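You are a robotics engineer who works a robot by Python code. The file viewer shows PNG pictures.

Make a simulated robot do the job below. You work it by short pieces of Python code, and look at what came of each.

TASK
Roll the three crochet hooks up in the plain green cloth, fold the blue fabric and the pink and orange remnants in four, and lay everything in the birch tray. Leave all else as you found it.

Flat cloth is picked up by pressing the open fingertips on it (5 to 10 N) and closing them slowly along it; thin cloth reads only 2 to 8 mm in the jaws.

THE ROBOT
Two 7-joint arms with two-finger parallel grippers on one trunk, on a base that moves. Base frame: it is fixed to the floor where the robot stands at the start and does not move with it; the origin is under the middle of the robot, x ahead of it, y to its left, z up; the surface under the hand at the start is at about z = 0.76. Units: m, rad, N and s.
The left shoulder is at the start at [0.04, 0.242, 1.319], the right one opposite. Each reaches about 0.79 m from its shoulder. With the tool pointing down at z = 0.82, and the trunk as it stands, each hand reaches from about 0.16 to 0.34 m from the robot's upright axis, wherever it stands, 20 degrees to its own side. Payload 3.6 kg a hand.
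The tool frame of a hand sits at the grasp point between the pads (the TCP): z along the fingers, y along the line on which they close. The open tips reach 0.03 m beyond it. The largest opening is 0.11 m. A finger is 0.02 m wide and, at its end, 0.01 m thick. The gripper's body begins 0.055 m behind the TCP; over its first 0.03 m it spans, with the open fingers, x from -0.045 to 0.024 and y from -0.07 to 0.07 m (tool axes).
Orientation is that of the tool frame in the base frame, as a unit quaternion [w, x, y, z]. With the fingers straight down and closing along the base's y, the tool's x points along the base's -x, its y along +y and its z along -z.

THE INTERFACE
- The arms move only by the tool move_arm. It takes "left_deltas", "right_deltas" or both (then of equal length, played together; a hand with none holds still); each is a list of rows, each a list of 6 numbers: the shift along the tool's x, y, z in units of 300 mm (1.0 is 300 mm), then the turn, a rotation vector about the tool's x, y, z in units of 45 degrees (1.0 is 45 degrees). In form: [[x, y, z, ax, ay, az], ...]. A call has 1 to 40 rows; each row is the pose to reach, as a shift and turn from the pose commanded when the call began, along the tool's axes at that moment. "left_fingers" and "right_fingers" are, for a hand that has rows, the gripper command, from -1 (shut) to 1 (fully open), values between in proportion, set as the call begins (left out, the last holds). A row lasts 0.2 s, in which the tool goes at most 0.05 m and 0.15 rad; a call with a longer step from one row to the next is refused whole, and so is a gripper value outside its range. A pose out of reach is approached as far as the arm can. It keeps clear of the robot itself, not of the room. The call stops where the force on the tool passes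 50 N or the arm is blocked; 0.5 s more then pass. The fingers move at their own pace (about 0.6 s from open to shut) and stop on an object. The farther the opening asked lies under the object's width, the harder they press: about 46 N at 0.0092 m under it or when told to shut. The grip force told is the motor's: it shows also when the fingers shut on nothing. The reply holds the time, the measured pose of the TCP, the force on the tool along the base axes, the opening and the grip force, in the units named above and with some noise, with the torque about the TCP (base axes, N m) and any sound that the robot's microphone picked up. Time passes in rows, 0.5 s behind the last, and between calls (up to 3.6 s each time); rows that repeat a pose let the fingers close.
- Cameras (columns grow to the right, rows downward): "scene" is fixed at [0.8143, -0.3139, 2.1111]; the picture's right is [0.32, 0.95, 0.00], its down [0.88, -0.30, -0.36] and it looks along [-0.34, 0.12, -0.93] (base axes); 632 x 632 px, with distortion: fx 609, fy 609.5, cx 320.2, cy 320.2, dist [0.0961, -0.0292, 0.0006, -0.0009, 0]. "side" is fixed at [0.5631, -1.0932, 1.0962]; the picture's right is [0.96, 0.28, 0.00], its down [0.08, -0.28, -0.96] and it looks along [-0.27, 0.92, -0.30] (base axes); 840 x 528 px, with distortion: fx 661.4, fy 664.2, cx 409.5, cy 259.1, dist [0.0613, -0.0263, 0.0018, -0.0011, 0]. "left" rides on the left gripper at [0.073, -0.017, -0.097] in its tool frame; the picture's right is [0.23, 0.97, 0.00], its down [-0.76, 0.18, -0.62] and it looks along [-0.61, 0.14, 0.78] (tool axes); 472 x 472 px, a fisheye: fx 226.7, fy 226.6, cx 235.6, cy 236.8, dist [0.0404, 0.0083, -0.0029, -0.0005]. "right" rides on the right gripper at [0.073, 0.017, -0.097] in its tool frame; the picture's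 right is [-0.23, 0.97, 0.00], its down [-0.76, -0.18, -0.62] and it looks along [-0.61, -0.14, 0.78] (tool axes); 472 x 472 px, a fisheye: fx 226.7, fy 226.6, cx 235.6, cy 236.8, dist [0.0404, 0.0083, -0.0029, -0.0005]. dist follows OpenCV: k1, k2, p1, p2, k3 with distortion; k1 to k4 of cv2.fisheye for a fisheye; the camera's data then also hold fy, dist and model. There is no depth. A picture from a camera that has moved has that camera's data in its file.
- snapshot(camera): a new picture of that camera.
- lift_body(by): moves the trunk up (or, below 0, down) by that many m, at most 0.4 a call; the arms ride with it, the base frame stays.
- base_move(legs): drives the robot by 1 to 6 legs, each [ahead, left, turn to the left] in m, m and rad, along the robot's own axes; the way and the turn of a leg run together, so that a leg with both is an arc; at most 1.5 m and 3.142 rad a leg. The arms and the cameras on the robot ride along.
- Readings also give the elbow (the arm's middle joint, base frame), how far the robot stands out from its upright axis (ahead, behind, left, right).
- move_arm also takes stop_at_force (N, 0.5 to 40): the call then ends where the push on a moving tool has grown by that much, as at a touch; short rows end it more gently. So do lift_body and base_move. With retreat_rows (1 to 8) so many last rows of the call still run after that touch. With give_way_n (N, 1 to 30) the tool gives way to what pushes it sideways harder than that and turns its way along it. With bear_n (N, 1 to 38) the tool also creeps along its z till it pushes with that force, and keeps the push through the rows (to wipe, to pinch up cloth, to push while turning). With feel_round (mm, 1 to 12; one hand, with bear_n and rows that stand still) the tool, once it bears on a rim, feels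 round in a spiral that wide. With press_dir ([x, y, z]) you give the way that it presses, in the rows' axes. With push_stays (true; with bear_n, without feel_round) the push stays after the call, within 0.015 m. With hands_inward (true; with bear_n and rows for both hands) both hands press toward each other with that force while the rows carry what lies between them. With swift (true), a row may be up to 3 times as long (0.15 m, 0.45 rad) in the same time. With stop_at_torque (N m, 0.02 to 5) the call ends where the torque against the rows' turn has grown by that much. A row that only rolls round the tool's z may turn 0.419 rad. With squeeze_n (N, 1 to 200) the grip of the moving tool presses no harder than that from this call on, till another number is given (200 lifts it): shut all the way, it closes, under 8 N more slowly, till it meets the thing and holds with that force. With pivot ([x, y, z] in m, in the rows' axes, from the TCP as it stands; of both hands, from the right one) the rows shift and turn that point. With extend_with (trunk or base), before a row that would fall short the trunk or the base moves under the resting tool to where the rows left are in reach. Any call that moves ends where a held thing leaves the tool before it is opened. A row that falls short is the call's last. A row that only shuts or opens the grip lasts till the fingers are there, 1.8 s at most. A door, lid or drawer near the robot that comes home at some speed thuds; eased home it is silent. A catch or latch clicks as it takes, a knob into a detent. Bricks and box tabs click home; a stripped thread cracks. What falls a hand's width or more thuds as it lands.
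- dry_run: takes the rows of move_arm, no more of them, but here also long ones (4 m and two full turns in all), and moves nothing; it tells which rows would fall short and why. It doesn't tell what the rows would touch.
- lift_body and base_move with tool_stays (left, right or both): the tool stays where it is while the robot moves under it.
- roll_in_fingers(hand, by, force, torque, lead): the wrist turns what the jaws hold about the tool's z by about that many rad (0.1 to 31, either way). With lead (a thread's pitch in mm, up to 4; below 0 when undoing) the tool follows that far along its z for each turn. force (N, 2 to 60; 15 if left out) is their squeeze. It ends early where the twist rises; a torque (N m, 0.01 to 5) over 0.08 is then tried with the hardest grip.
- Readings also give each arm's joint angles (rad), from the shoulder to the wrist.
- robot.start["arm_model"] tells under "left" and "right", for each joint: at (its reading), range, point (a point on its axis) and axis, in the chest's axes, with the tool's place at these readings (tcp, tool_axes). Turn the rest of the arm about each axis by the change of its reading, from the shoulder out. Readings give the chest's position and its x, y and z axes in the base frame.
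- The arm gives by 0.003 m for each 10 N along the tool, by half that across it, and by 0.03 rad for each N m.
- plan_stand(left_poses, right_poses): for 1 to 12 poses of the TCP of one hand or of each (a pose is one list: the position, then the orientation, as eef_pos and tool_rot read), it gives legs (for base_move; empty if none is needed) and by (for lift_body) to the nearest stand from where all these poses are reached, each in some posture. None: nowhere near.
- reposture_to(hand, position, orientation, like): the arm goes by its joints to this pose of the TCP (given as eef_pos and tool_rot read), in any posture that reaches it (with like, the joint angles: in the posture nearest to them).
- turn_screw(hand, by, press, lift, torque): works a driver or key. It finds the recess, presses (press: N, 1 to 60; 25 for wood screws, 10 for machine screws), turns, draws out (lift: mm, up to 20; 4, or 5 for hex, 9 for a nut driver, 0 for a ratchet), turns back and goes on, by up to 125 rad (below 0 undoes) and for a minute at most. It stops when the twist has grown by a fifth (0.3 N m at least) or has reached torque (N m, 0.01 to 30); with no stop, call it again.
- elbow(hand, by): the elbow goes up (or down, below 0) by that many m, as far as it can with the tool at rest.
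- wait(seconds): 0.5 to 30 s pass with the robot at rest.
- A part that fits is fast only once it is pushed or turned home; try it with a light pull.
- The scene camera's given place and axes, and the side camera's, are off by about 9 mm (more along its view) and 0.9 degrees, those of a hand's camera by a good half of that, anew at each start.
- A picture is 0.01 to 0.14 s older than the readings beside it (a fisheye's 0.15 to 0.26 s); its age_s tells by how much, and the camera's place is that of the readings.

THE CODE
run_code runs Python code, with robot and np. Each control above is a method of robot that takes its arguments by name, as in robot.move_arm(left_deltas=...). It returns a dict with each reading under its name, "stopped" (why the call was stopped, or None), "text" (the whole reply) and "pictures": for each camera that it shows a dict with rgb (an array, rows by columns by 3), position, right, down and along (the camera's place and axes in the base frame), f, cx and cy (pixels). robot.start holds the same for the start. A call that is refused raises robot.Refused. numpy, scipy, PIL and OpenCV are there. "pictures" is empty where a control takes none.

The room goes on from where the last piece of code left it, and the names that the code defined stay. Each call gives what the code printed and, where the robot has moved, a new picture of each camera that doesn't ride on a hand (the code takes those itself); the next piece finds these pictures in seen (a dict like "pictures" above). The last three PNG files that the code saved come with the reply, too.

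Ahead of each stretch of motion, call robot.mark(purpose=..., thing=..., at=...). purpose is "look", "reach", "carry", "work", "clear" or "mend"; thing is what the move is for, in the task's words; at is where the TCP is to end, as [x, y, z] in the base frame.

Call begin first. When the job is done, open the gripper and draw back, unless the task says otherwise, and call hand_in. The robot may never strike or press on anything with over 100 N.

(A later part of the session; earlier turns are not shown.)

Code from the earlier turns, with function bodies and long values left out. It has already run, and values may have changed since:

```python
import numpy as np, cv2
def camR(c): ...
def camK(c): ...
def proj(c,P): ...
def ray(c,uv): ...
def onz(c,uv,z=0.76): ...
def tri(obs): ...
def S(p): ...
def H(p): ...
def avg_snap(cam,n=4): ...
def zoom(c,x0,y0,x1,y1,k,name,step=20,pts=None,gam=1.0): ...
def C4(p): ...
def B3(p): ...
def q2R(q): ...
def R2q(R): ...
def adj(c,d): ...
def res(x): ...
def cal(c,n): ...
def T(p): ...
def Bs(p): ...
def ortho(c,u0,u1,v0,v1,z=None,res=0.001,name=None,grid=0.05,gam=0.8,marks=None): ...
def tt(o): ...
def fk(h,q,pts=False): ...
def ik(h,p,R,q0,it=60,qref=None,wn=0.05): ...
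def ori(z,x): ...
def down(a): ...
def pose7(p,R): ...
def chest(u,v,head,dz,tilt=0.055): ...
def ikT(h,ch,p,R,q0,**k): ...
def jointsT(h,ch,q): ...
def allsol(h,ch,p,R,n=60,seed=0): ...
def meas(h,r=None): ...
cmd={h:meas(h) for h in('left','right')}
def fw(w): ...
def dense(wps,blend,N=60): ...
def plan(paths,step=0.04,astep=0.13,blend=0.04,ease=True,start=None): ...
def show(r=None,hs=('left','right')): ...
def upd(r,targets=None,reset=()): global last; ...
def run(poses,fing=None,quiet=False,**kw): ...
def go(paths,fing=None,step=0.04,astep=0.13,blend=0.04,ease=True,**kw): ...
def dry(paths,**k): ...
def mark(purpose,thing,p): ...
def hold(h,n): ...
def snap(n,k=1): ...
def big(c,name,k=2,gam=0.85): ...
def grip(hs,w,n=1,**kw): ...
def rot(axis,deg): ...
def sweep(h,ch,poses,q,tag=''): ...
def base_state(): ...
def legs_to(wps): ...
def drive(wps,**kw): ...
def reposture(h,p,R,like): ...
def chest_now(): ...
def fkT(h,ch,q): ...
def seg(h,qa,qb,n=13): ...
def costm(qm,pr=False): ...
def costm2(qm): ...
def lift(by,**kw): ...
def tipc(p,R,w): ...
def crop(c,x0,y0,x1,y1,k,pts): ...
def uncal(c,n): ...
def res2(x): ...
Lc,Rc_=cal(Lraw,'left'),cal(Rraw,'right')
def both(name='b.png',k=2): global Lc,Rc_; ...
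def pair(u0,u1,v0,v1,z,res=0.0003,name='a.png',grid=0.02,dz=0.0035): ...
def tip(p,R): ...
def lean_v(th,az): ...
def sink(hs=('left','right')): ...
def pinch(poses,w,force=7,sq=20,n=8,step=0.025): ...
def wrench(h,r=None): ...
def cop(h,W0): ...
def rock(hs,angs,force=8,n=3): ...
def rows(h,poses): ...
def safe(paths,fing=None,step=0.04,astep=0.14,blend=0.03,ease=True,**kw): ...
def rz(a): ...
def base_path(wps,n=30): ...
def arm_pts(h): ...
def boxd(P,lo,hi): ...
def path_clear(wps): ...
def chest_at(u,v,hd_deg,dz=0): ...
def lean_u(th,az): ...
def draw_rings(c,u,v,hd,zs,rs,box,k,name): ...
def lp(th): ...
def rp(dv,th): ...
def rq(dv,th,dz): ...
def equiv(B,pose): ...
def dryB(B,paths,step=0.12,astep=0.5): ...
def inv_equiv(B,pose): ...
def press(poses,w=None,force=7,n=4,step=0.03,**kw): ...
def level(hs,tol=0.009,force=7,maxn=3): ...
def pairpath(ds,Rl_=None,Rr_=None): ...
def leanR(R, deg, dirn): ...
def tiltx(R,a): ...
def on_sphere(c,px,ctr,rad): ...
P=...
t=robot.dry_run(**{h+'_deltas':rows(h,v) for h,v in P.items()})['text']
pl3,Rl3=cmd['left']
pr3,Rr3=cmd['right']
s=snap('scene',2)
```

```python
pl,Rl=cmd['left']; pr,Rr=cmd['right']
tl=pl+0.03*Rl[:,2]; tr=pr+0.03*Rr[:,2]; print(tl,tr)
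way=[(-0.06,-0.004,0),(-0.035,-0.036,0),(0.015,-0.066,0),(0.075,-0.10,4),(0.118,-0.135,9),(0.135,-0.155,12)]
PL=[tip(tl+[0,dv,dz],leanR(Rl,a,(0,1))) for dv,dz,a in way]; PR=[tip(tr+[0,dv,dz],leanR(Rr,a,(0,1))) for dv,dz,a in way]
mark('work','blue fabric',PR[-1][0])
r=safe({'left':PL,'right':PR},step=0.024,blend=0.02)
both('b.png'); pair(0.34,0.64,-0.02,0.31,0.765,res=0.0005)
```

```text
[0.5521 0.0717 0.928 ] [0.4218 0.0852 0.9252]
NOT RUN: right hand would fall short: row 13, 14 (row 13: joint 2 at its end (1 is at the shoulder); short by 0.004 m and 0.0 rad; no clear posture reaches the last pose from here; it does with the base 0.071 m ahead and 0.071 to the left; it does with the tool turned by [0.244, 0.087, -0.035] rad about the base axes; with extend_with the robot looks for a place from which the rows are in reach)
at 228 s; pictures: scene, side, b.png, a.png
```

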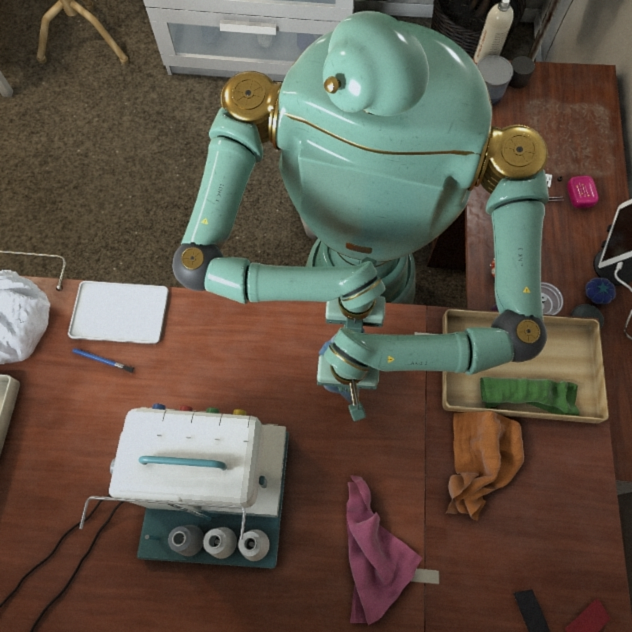

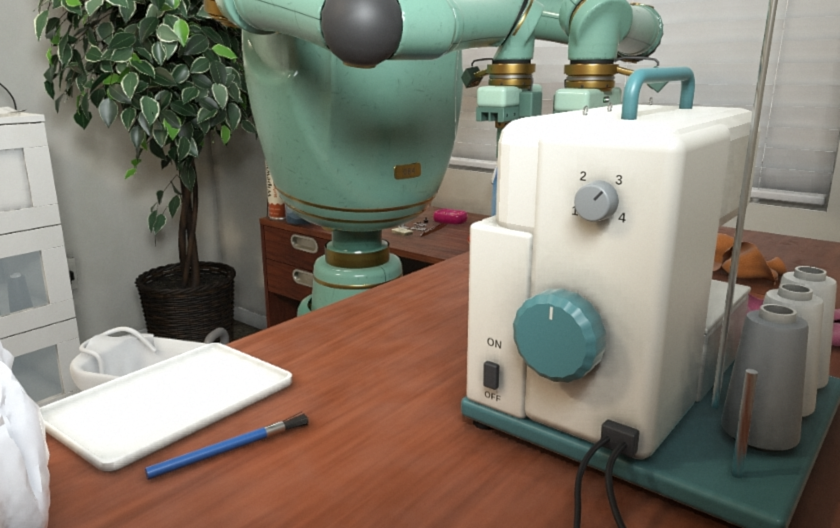

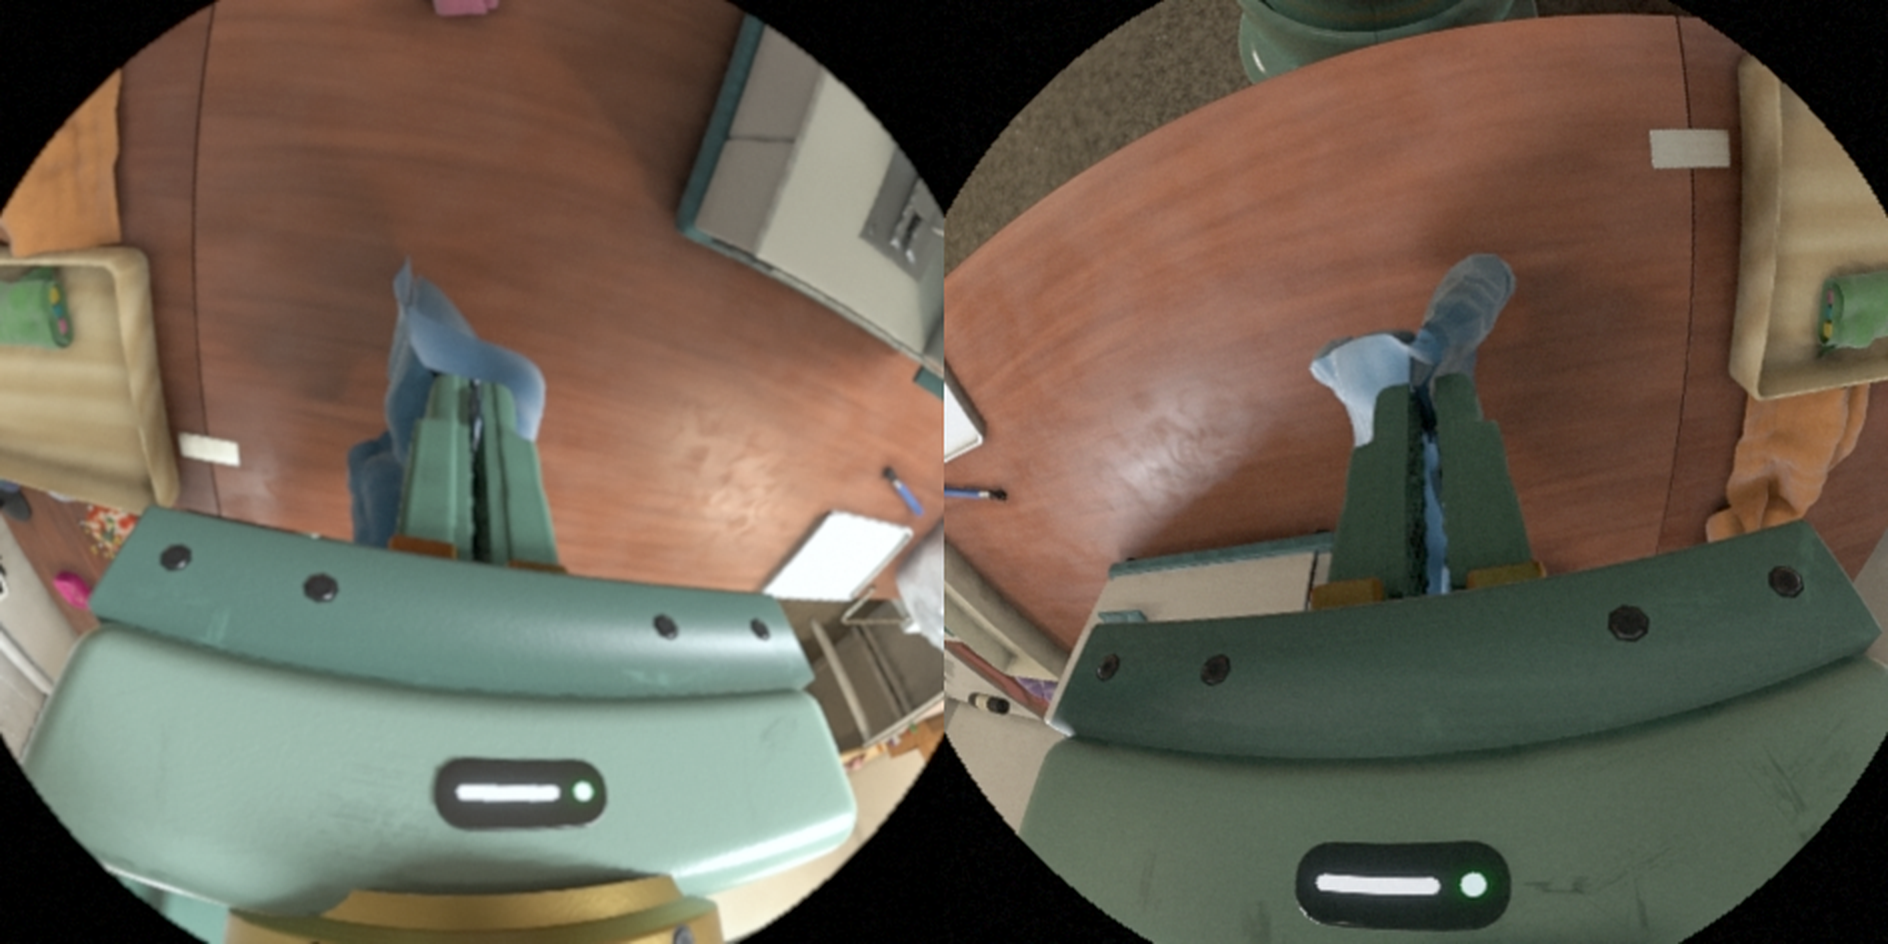

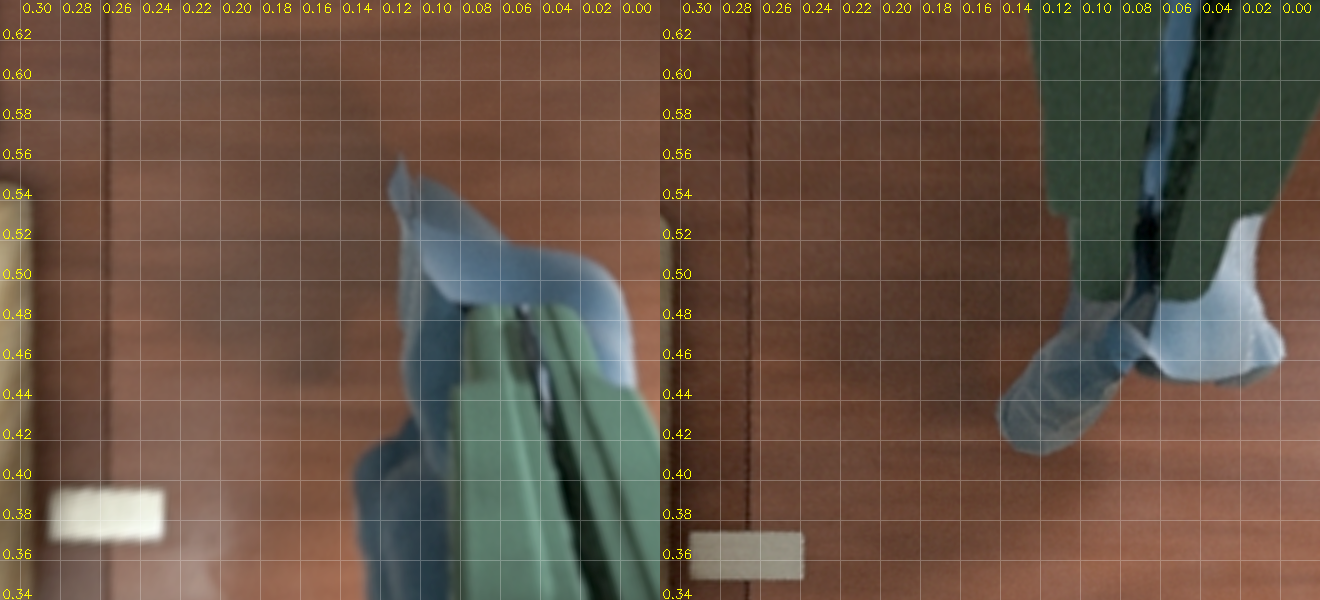

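```python
way=[(-0.075,-0.004,0),(-0.05,-0.036,0),(0.0,-0.066,0),(0.06,-0.10,0),(0.105,-0.135,2),(0.124,-0.156,3)]
PL=[tip(tl+[0,dv,dz],leanR(Rl,a,(0,1))) for dv,dz,a in way]; PR=[tip(tr+[0,dv,dz],leanR(Rr,a,(0,1))) for dv,dz,a in way]
mark('work','blue fabric',PR[-1][0])
r=safe({'left':PL,'right':PR},step=0.024,blend=0.02)
both('b.png'); pair(0.34,0.64,-0.02,0.31,0.765,res=0.0005)
```

```text
t 231.6 stopped: None
  left p [0.5521 0.1977 0.8019] z [ 0.004 -0.052 -0.999] x [ 1.    -0.     0.004] w 0.0023 g 19.1 F [ 0.  -0.1  1.1] q [ 1.11  0.66 -1.42  1.71  1.58 -1.64 -1.42] el [0.43 0.47 1.05]
  right p [0.4223 0.2101 0.799 ] z [-0.001 -0.037 -0.999] x [-1.     0.002  0.001] w 0.0062 g 22.2 F [0.3 0.3 0.8] q [ 1.12 -0.3  -1.68  1.25  1.58 -1.83  2.01] el [ 0.36 -0.06  1.03]
   left joints allow a turn about the tool's z of: [1.571, -4.363] | right joints allow a turn about the tool's z of: [0.873, -4.887]
at 232 s; pictures: scene, side, b.png, a.png
```

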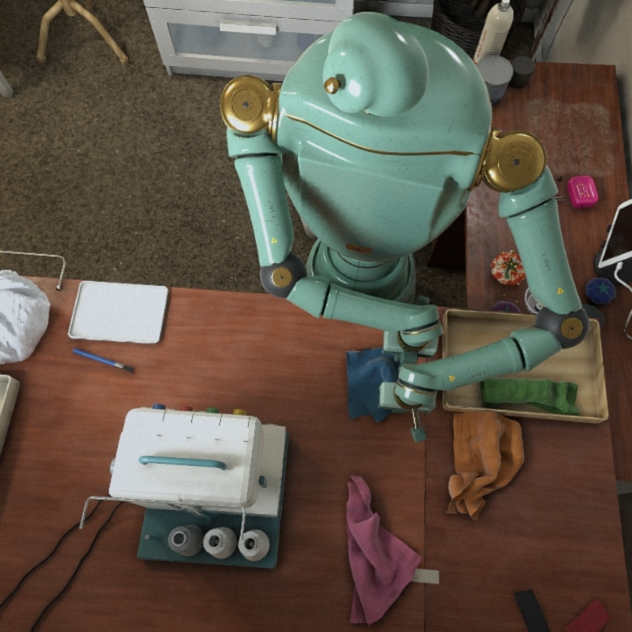

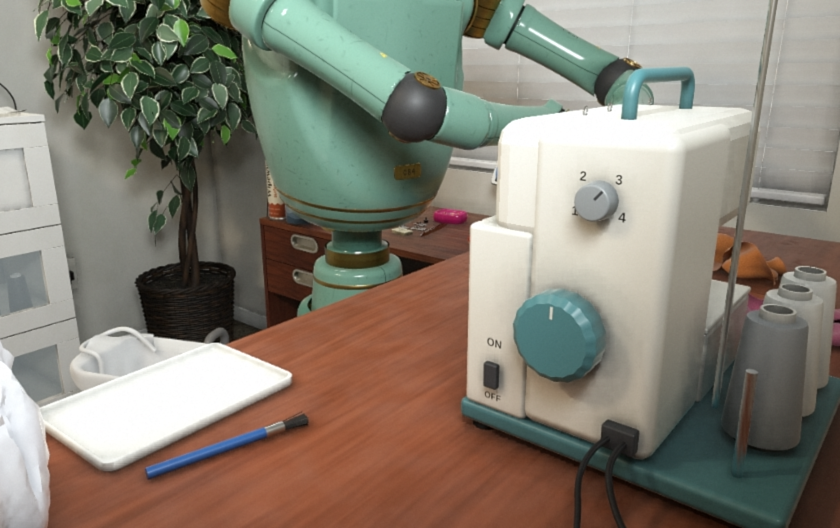

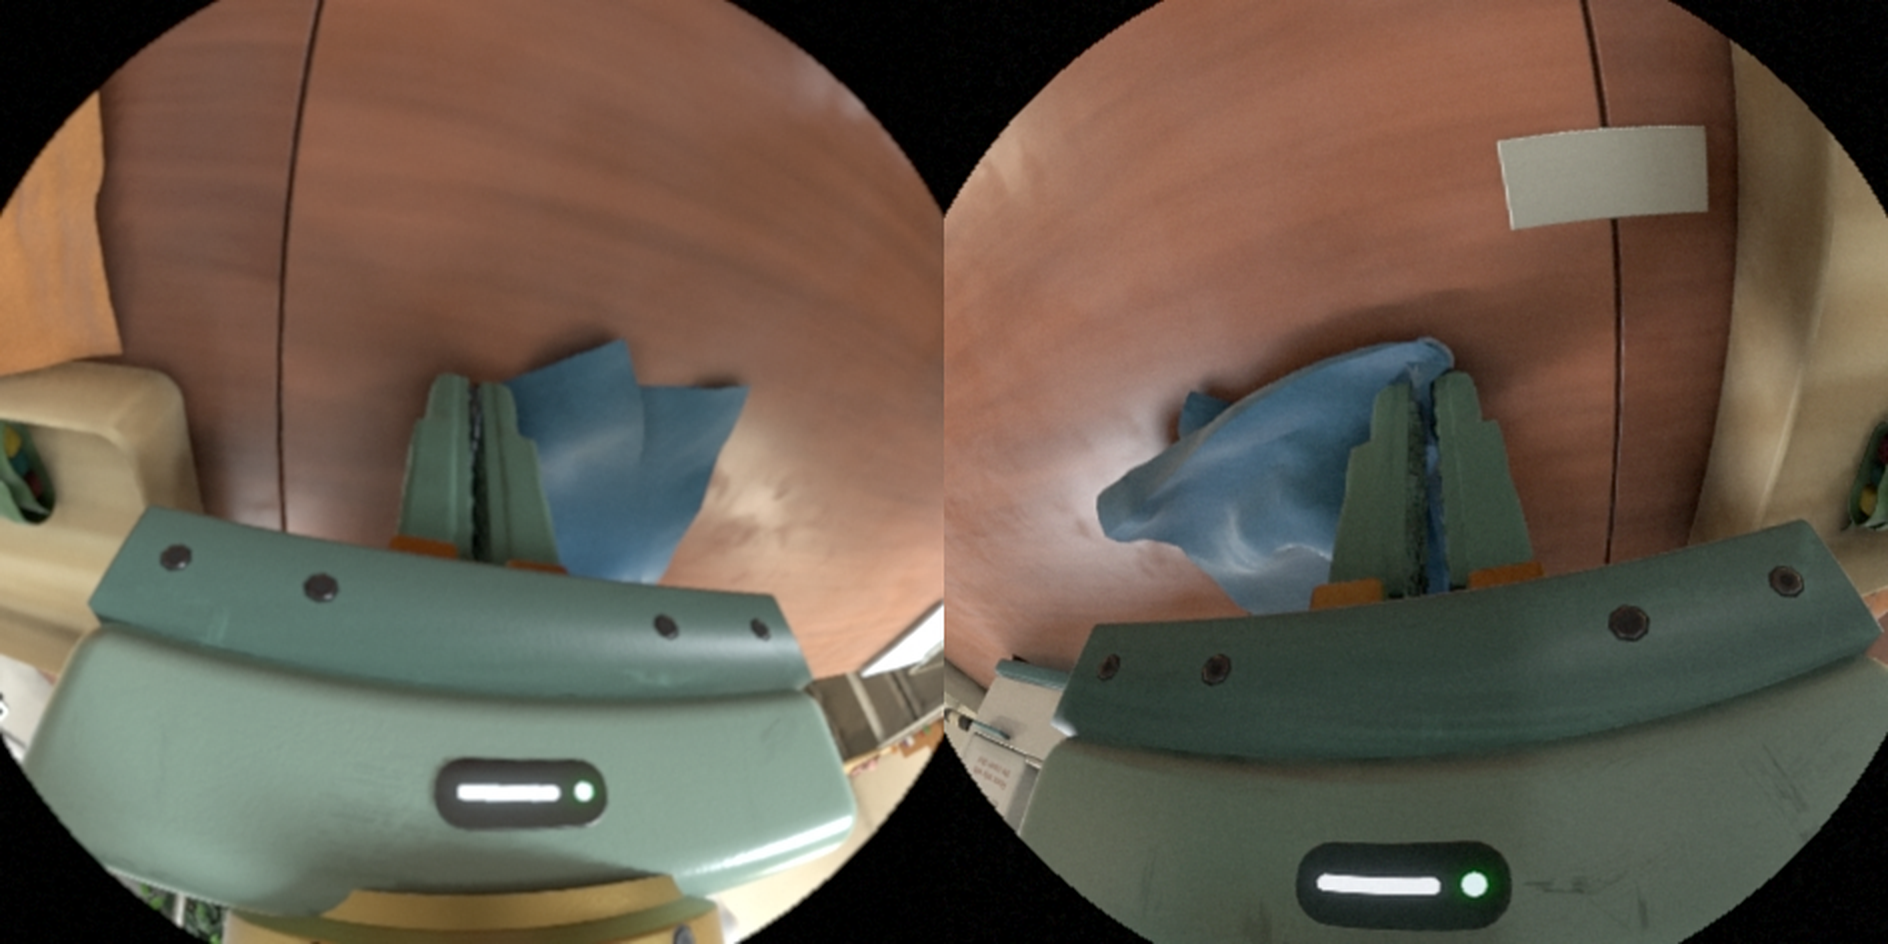

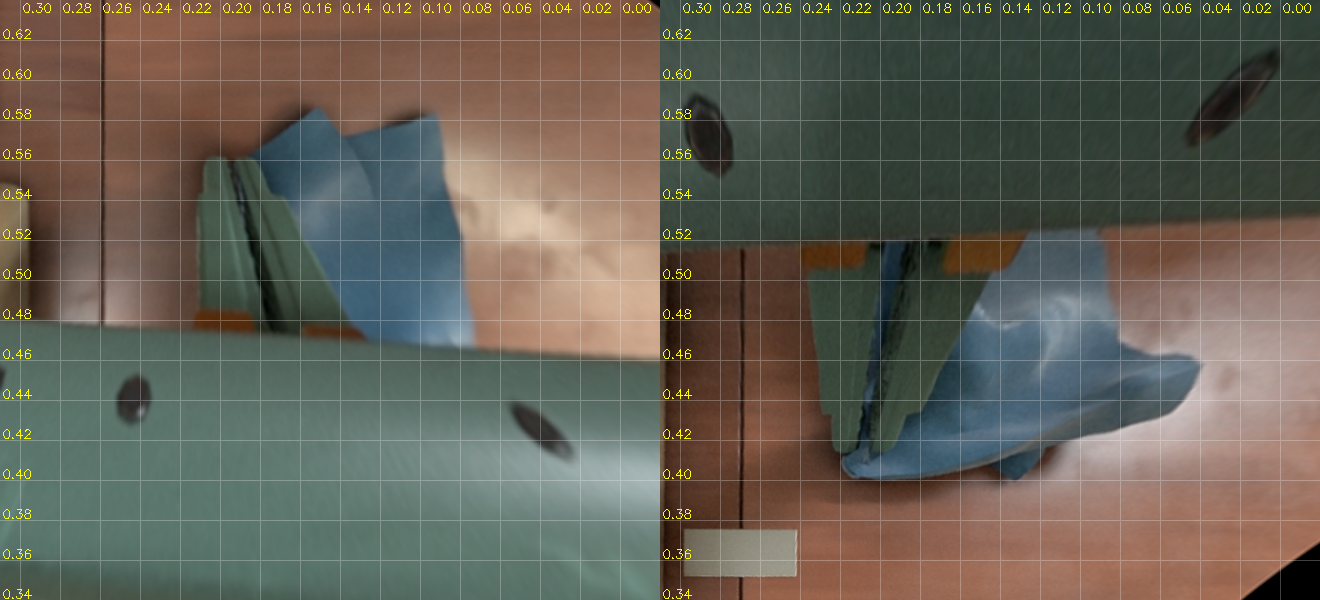

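```python
s=snap('scene',4); zoom(s,320,320,440,440,8,'a.png',gam=0.55)
c=snap('right',3); zoom(c,50,140,290,320,4,'b.png',gam=0.7)
c=snap('left',3); zoom(c,180,140,400,310,4,'c.png',gam=0.7)
```

```text
at 232 s; pictures: a.png, b.png, c.png
```

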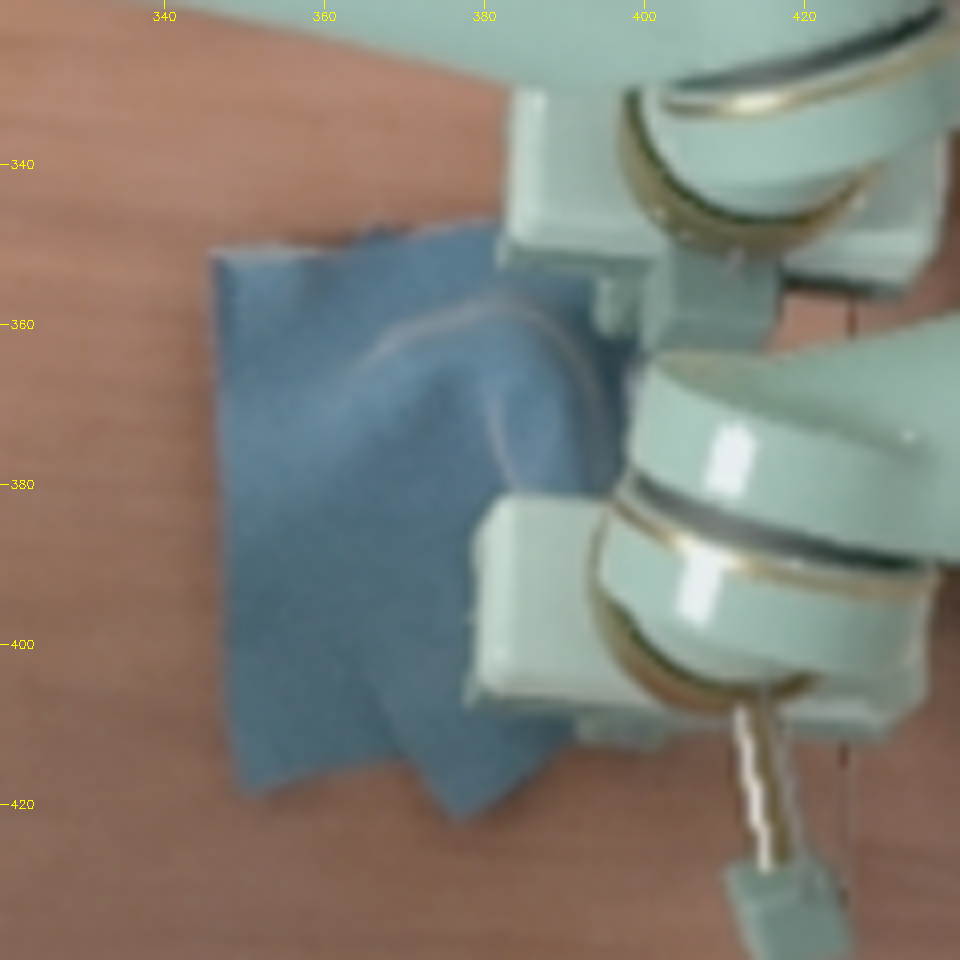

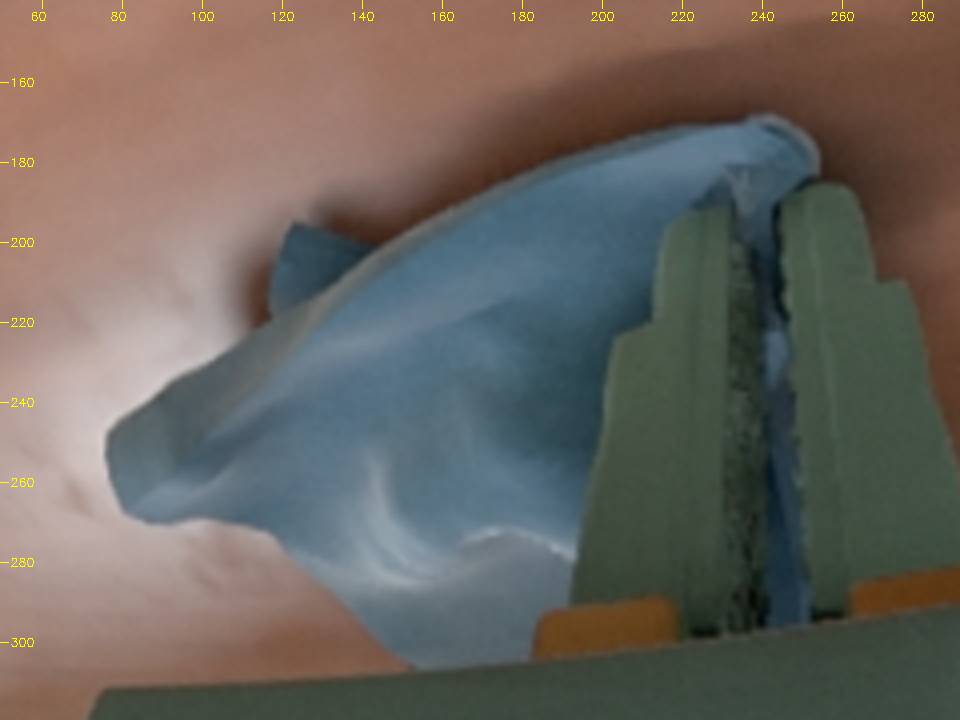

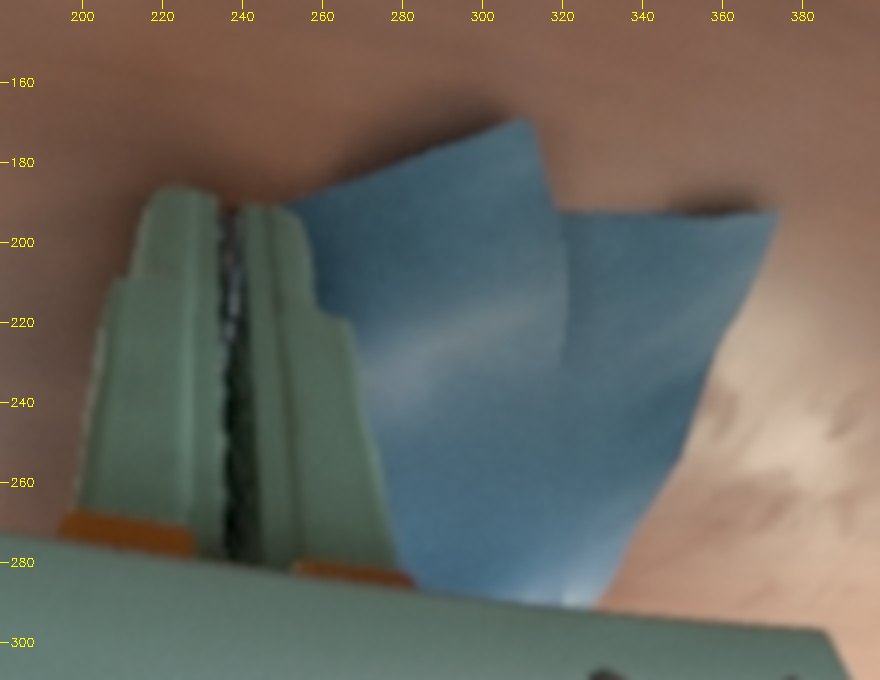

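```python
pl,Rl=cmd['left']; pr,Rr=cmd['right']
Rl0=down(0); Rr0=tiltx(down(180),-0.012)
def two(u,v,z,a): return tip((u+0.132,v-0.013,z+0.003),leanR(Rl0,a,(0,-1))),tip((u,v,z),leanR(Rr0,a,(0,-1)))
up_=[two(0.421,0.208,0.83,6),two(0.421,0.215,0.89,22),two(0.421,0.235,0.925,35)]
mark('mend','blue fabric',up_[-1][1][0])
r=safe({'left':[x[0] for x in up_],'right':[x[1] for x in up_]},step=0.03,blend=0.02)
both('b.png'); s=snap('scene',2); zoom(s,320,290,480,440,6,'a.png',gam=0.6)
```

```text
t 233.6 stopped: None
  left p [0.5539 0.2044 0.9526] z [-0.003  0.578 -0.816] x [ 1.     0.001 -0.003] w 0.0023 g 20.1 F [-1.4 -0.  -2. ] q [ 1.74  0.35 -1.9   1.66  2.42 -2.38 -0.77] el [0.5  0.36 1.2 ]
  right p [0.421  0.2181 0.9499] z [ 0.003  0.581 -0.814] x [-1.     0.003 -0.002] w 0.0023 g 17.5 F [ 1.7 -0.3  1.8] q [ 1.08  0.02 -1.3   1.83  1.52 -1.57  1.91] el [ 0.36 -0.16  1.02]
   left joints allow a turn about the tool's z of: [2.618, -4.363] | right joints allow a turn about the tool's z of: [1.047, -4.887]
at 234 s; pictures: scene, side, b.png, a.png
```

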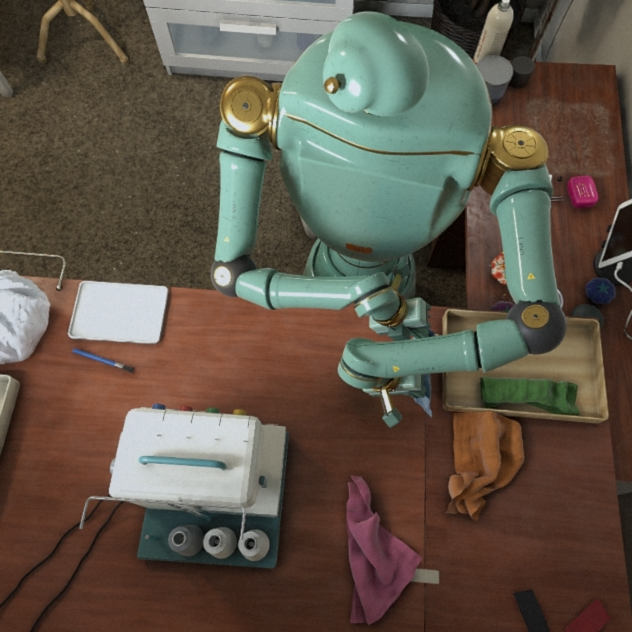

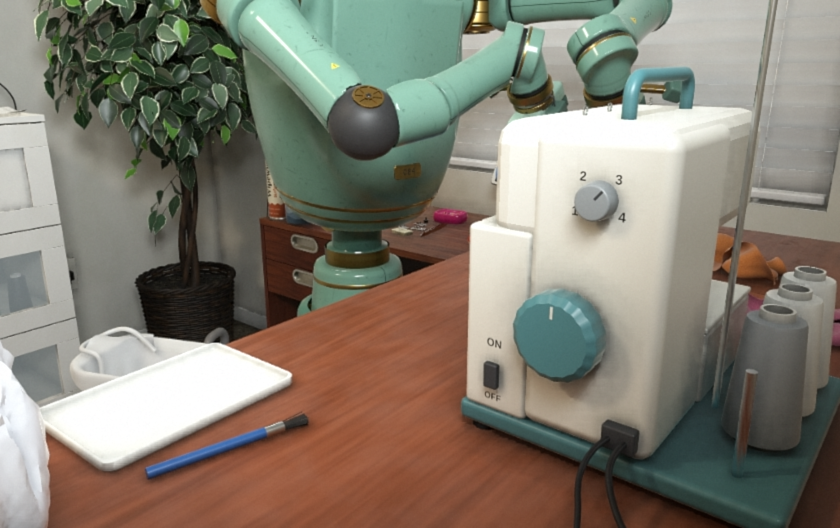

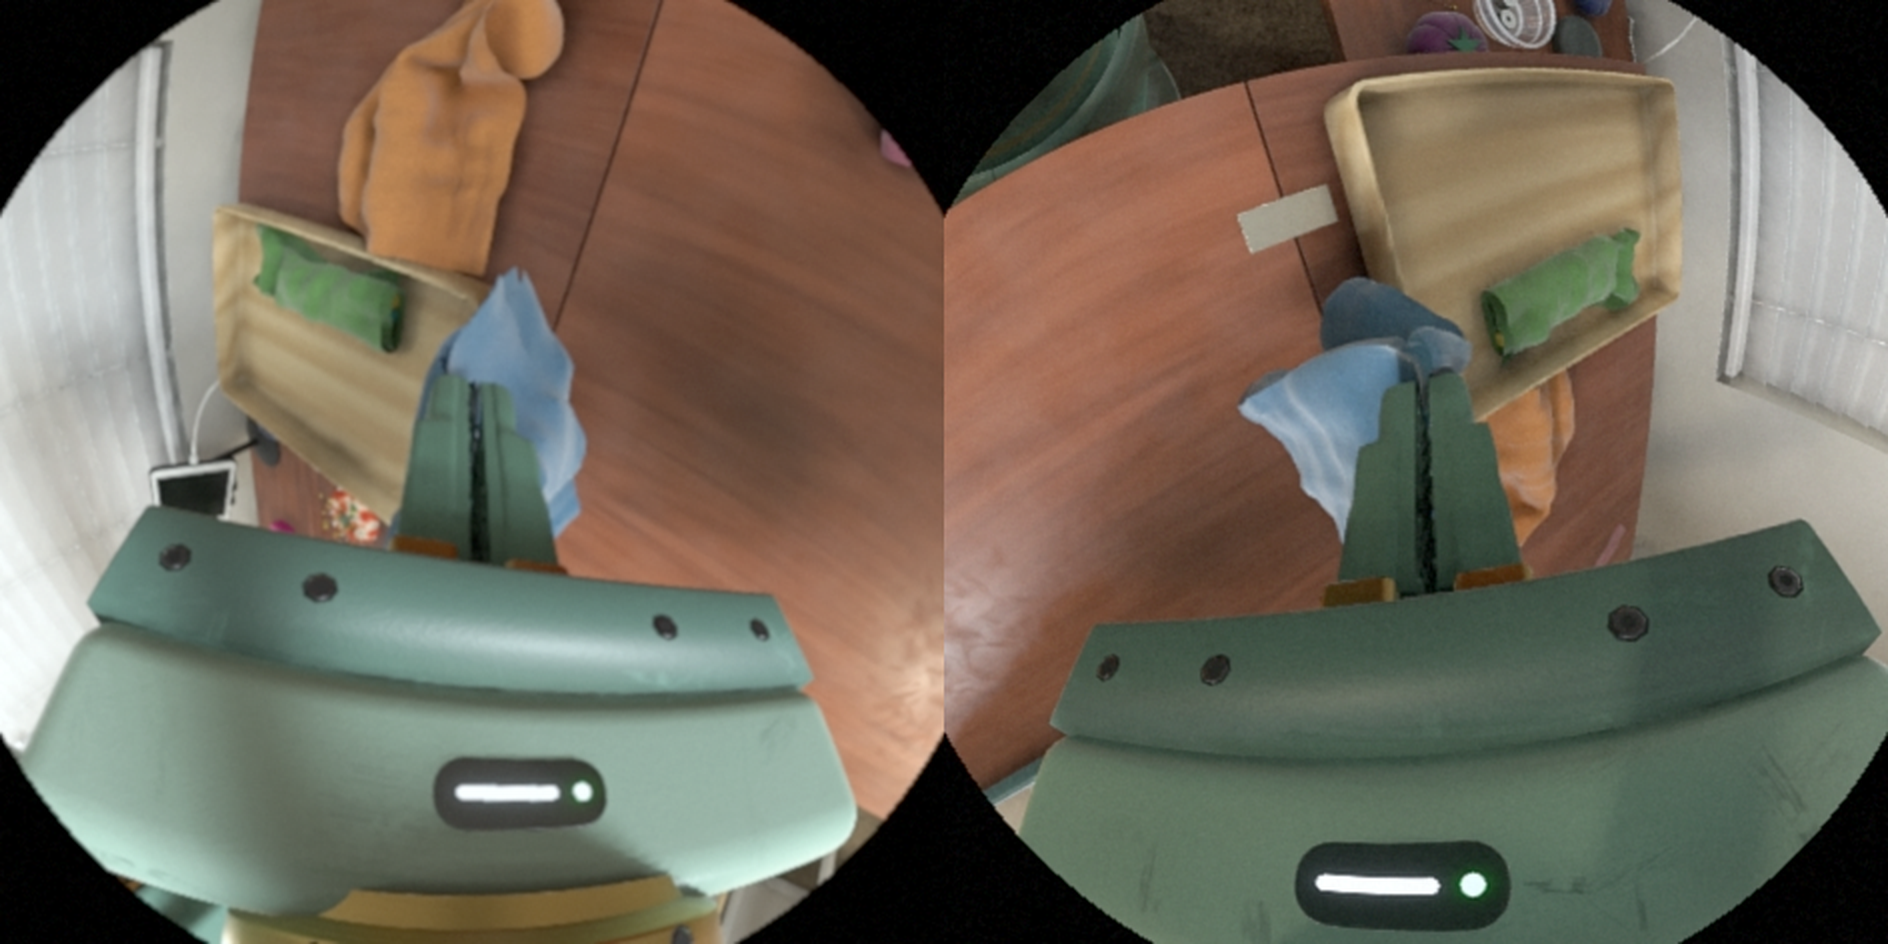

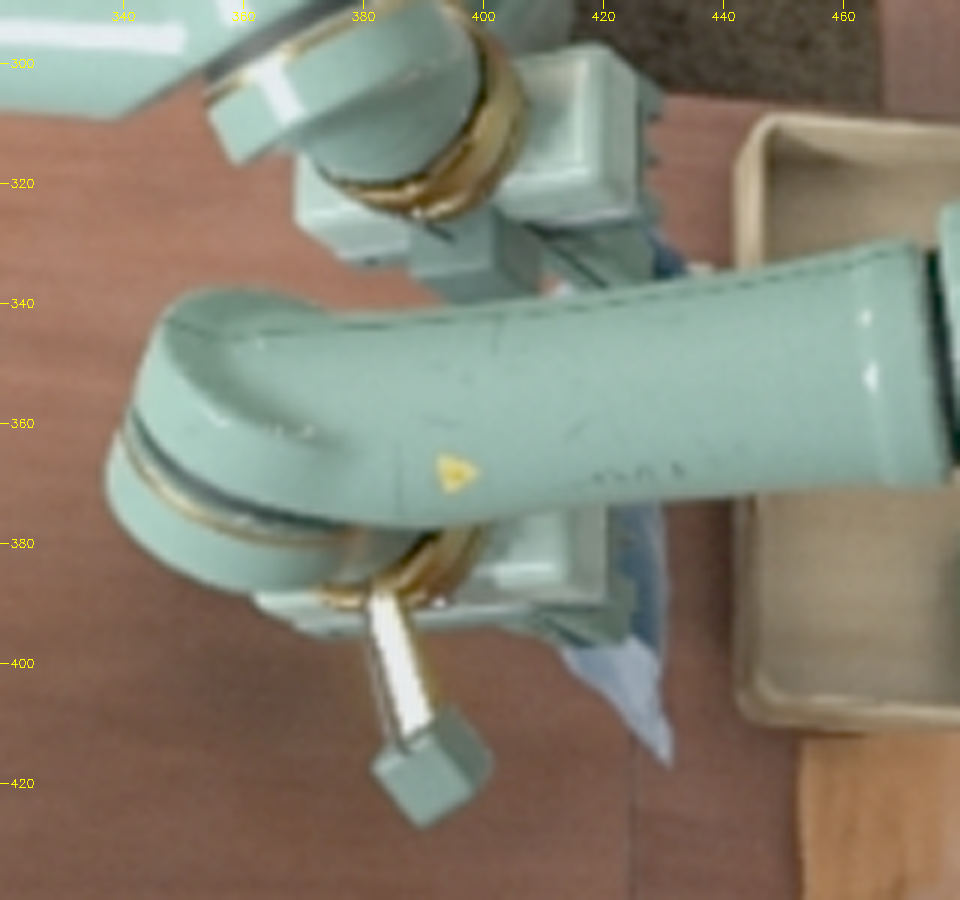

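```python
pr,Rr=meas('right'); tr=pr+0.03*Rr[:,2]; pl,Rl=meas('left'); tl=pl+0.03*Rl[:,2]
print(tr,tl)
for px in [(213,141),(192,160),(150,203),(160,190)]:
    print('R',px,[np.round(on_sphere(Rc_,px,tr+[-0.02,0,0],r)[1]-tr,3) for r in (0.10,0.125)])
for px in [(257,135),(250,137)]:
    print('L',px,[np.round(on_sphere(Lc,px,tl,r)[1]-tl,3) for r in (0.10,0.13)])
c=snap('right',3); zoom(c,120,120,290,290,5,'a.png',gam=0.7)
c=snap('left',3); zoom(c,170,110,330,290,5,'b.png',gam=0.7)
```

```text
[0.4211 0.2355 0.9255] [0.5538 0.2217 0.9281]
R (213, 141) [array([-0.019,  0.038, -0.092]), array([-0.013,  0.049, -0.115])]
R (192, 160) [array([-0.008,  0.014, -0.098]), array([-0.001,  0.023, -0.122])]
R (150, 203) [array([ 0.007, -0.04 , -0.087]), array([ 0.017, -0.038, -0.113])]
R (160, 190) [array([ 0.003, -0.026, -0.094]), array([ 0.012, -0.022, -0.119])]
L (257, 135) [array([ 0.028,  0.04 , -0.087]), array([ 0.022,  0.055, -0.116])]
L (250, 137) [array([ 0.024,  0.046, -0.085]), array([ 0.017,  0.061, -0.113])]
at 234 s; pictures: a.png, b.png
```

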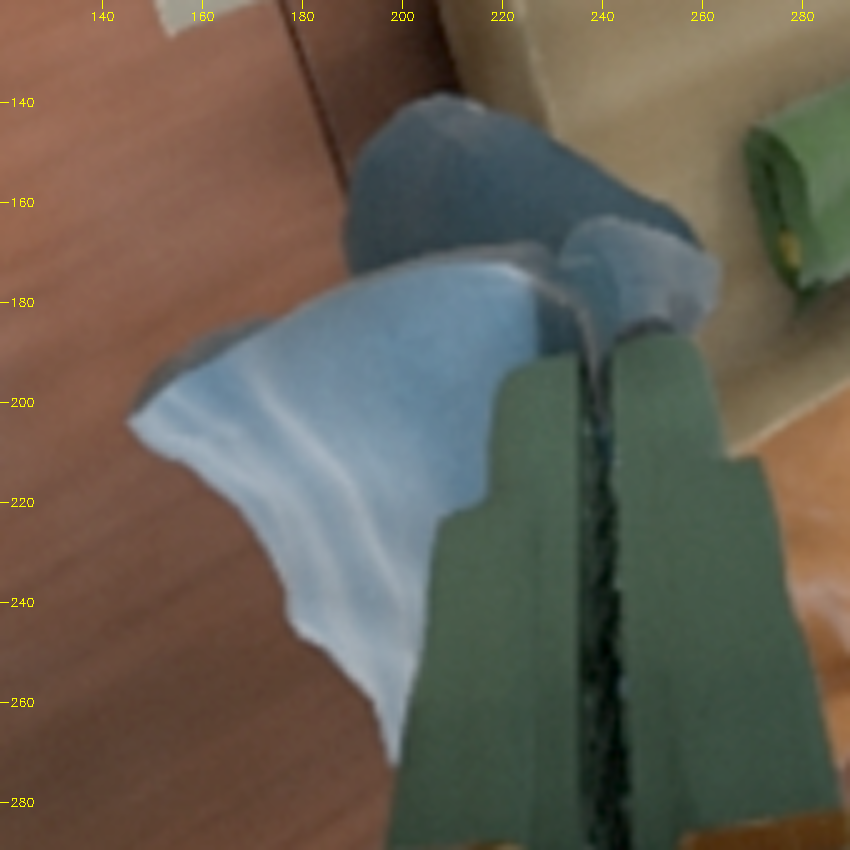

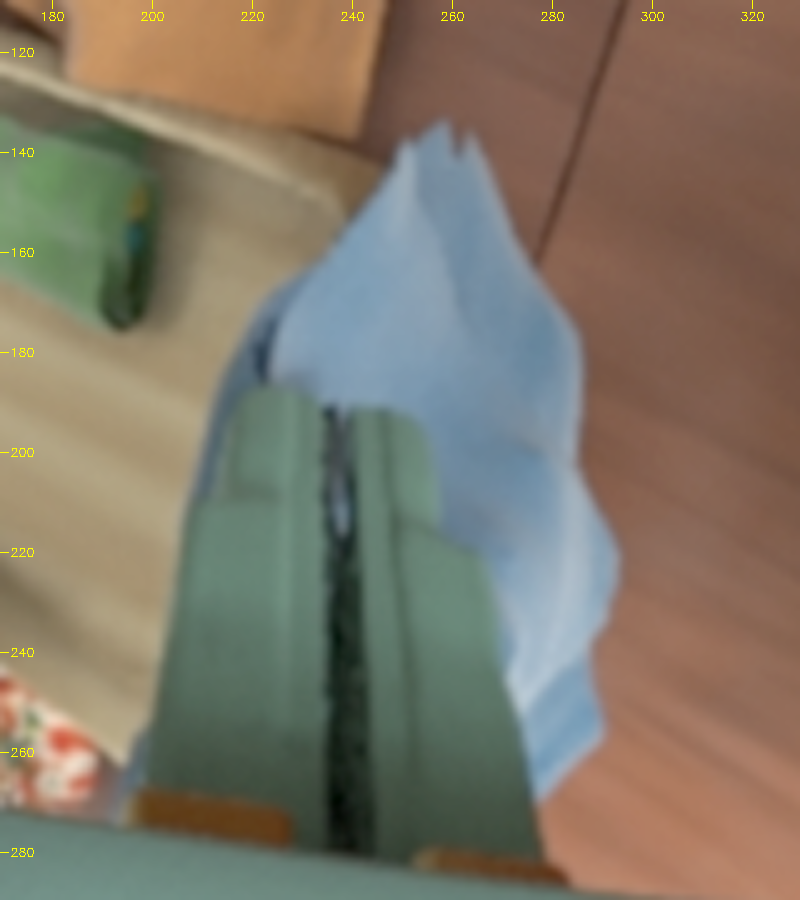

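```python
def two(u,v,z,a): return tip((u+0.130,v-0.013,z+0.003),leanR(Rl0,a,(0,-1))),tip((u,v,z),leanR(Rr0,a,(0,-1)))
way=[two(0.421,v,z,a) for v,z,a in [(0.215,0.890,35),(0.155,0.871,33),(0.10,0.843,24),(0.052,0.802,12),(0.025,0.772,5)]]
mark('mend','blue fabric',way[-1][1][0])
r=safe({'left':[x[0] for x in way],'right':[x[1] for x in way]},step=0.024,blend=0.02)
both('b.png'); s=snap('scene',3); zoom(s,280,310,420,440,7,'a.png',gam=0.6); pair(0.34,0.64,-0.08,0.25,0.765,res=0.0005,name='c.png')
```

```text
t 237.2 stopped: None
  left p [0.5515 0.0094 0.8046] z [ 0.001  0.088 -0.996] x [ 1.    -0.002  0.001] w 0.0023 g 20.2 F [-0.2  0.4  0.3] q [ 1.23 -0.   -1.52  1.11  1.66 -1.8  -1.26] el [0.45 0.26 1.05]
  right p [0.4212 0.0223 0.8026] z [ 0.001  0.098 -0.995] x [-1.     0.001 -0.001] w 0.0023 g 17.3 F [0.5 0.3 1.4] q [ 1.03  0.38 -1.5   1.87  1.5  -1.78  1.84] el [ 0.32 -0.27  1.01]
   left joints allow a turn about the tool's z of: [1.745, -4.189] | right joints allow a turn about the tool's z of: [1.047, -4.712]
at 237 s; pictures: scene, side, b.png, a.png, c.png
```

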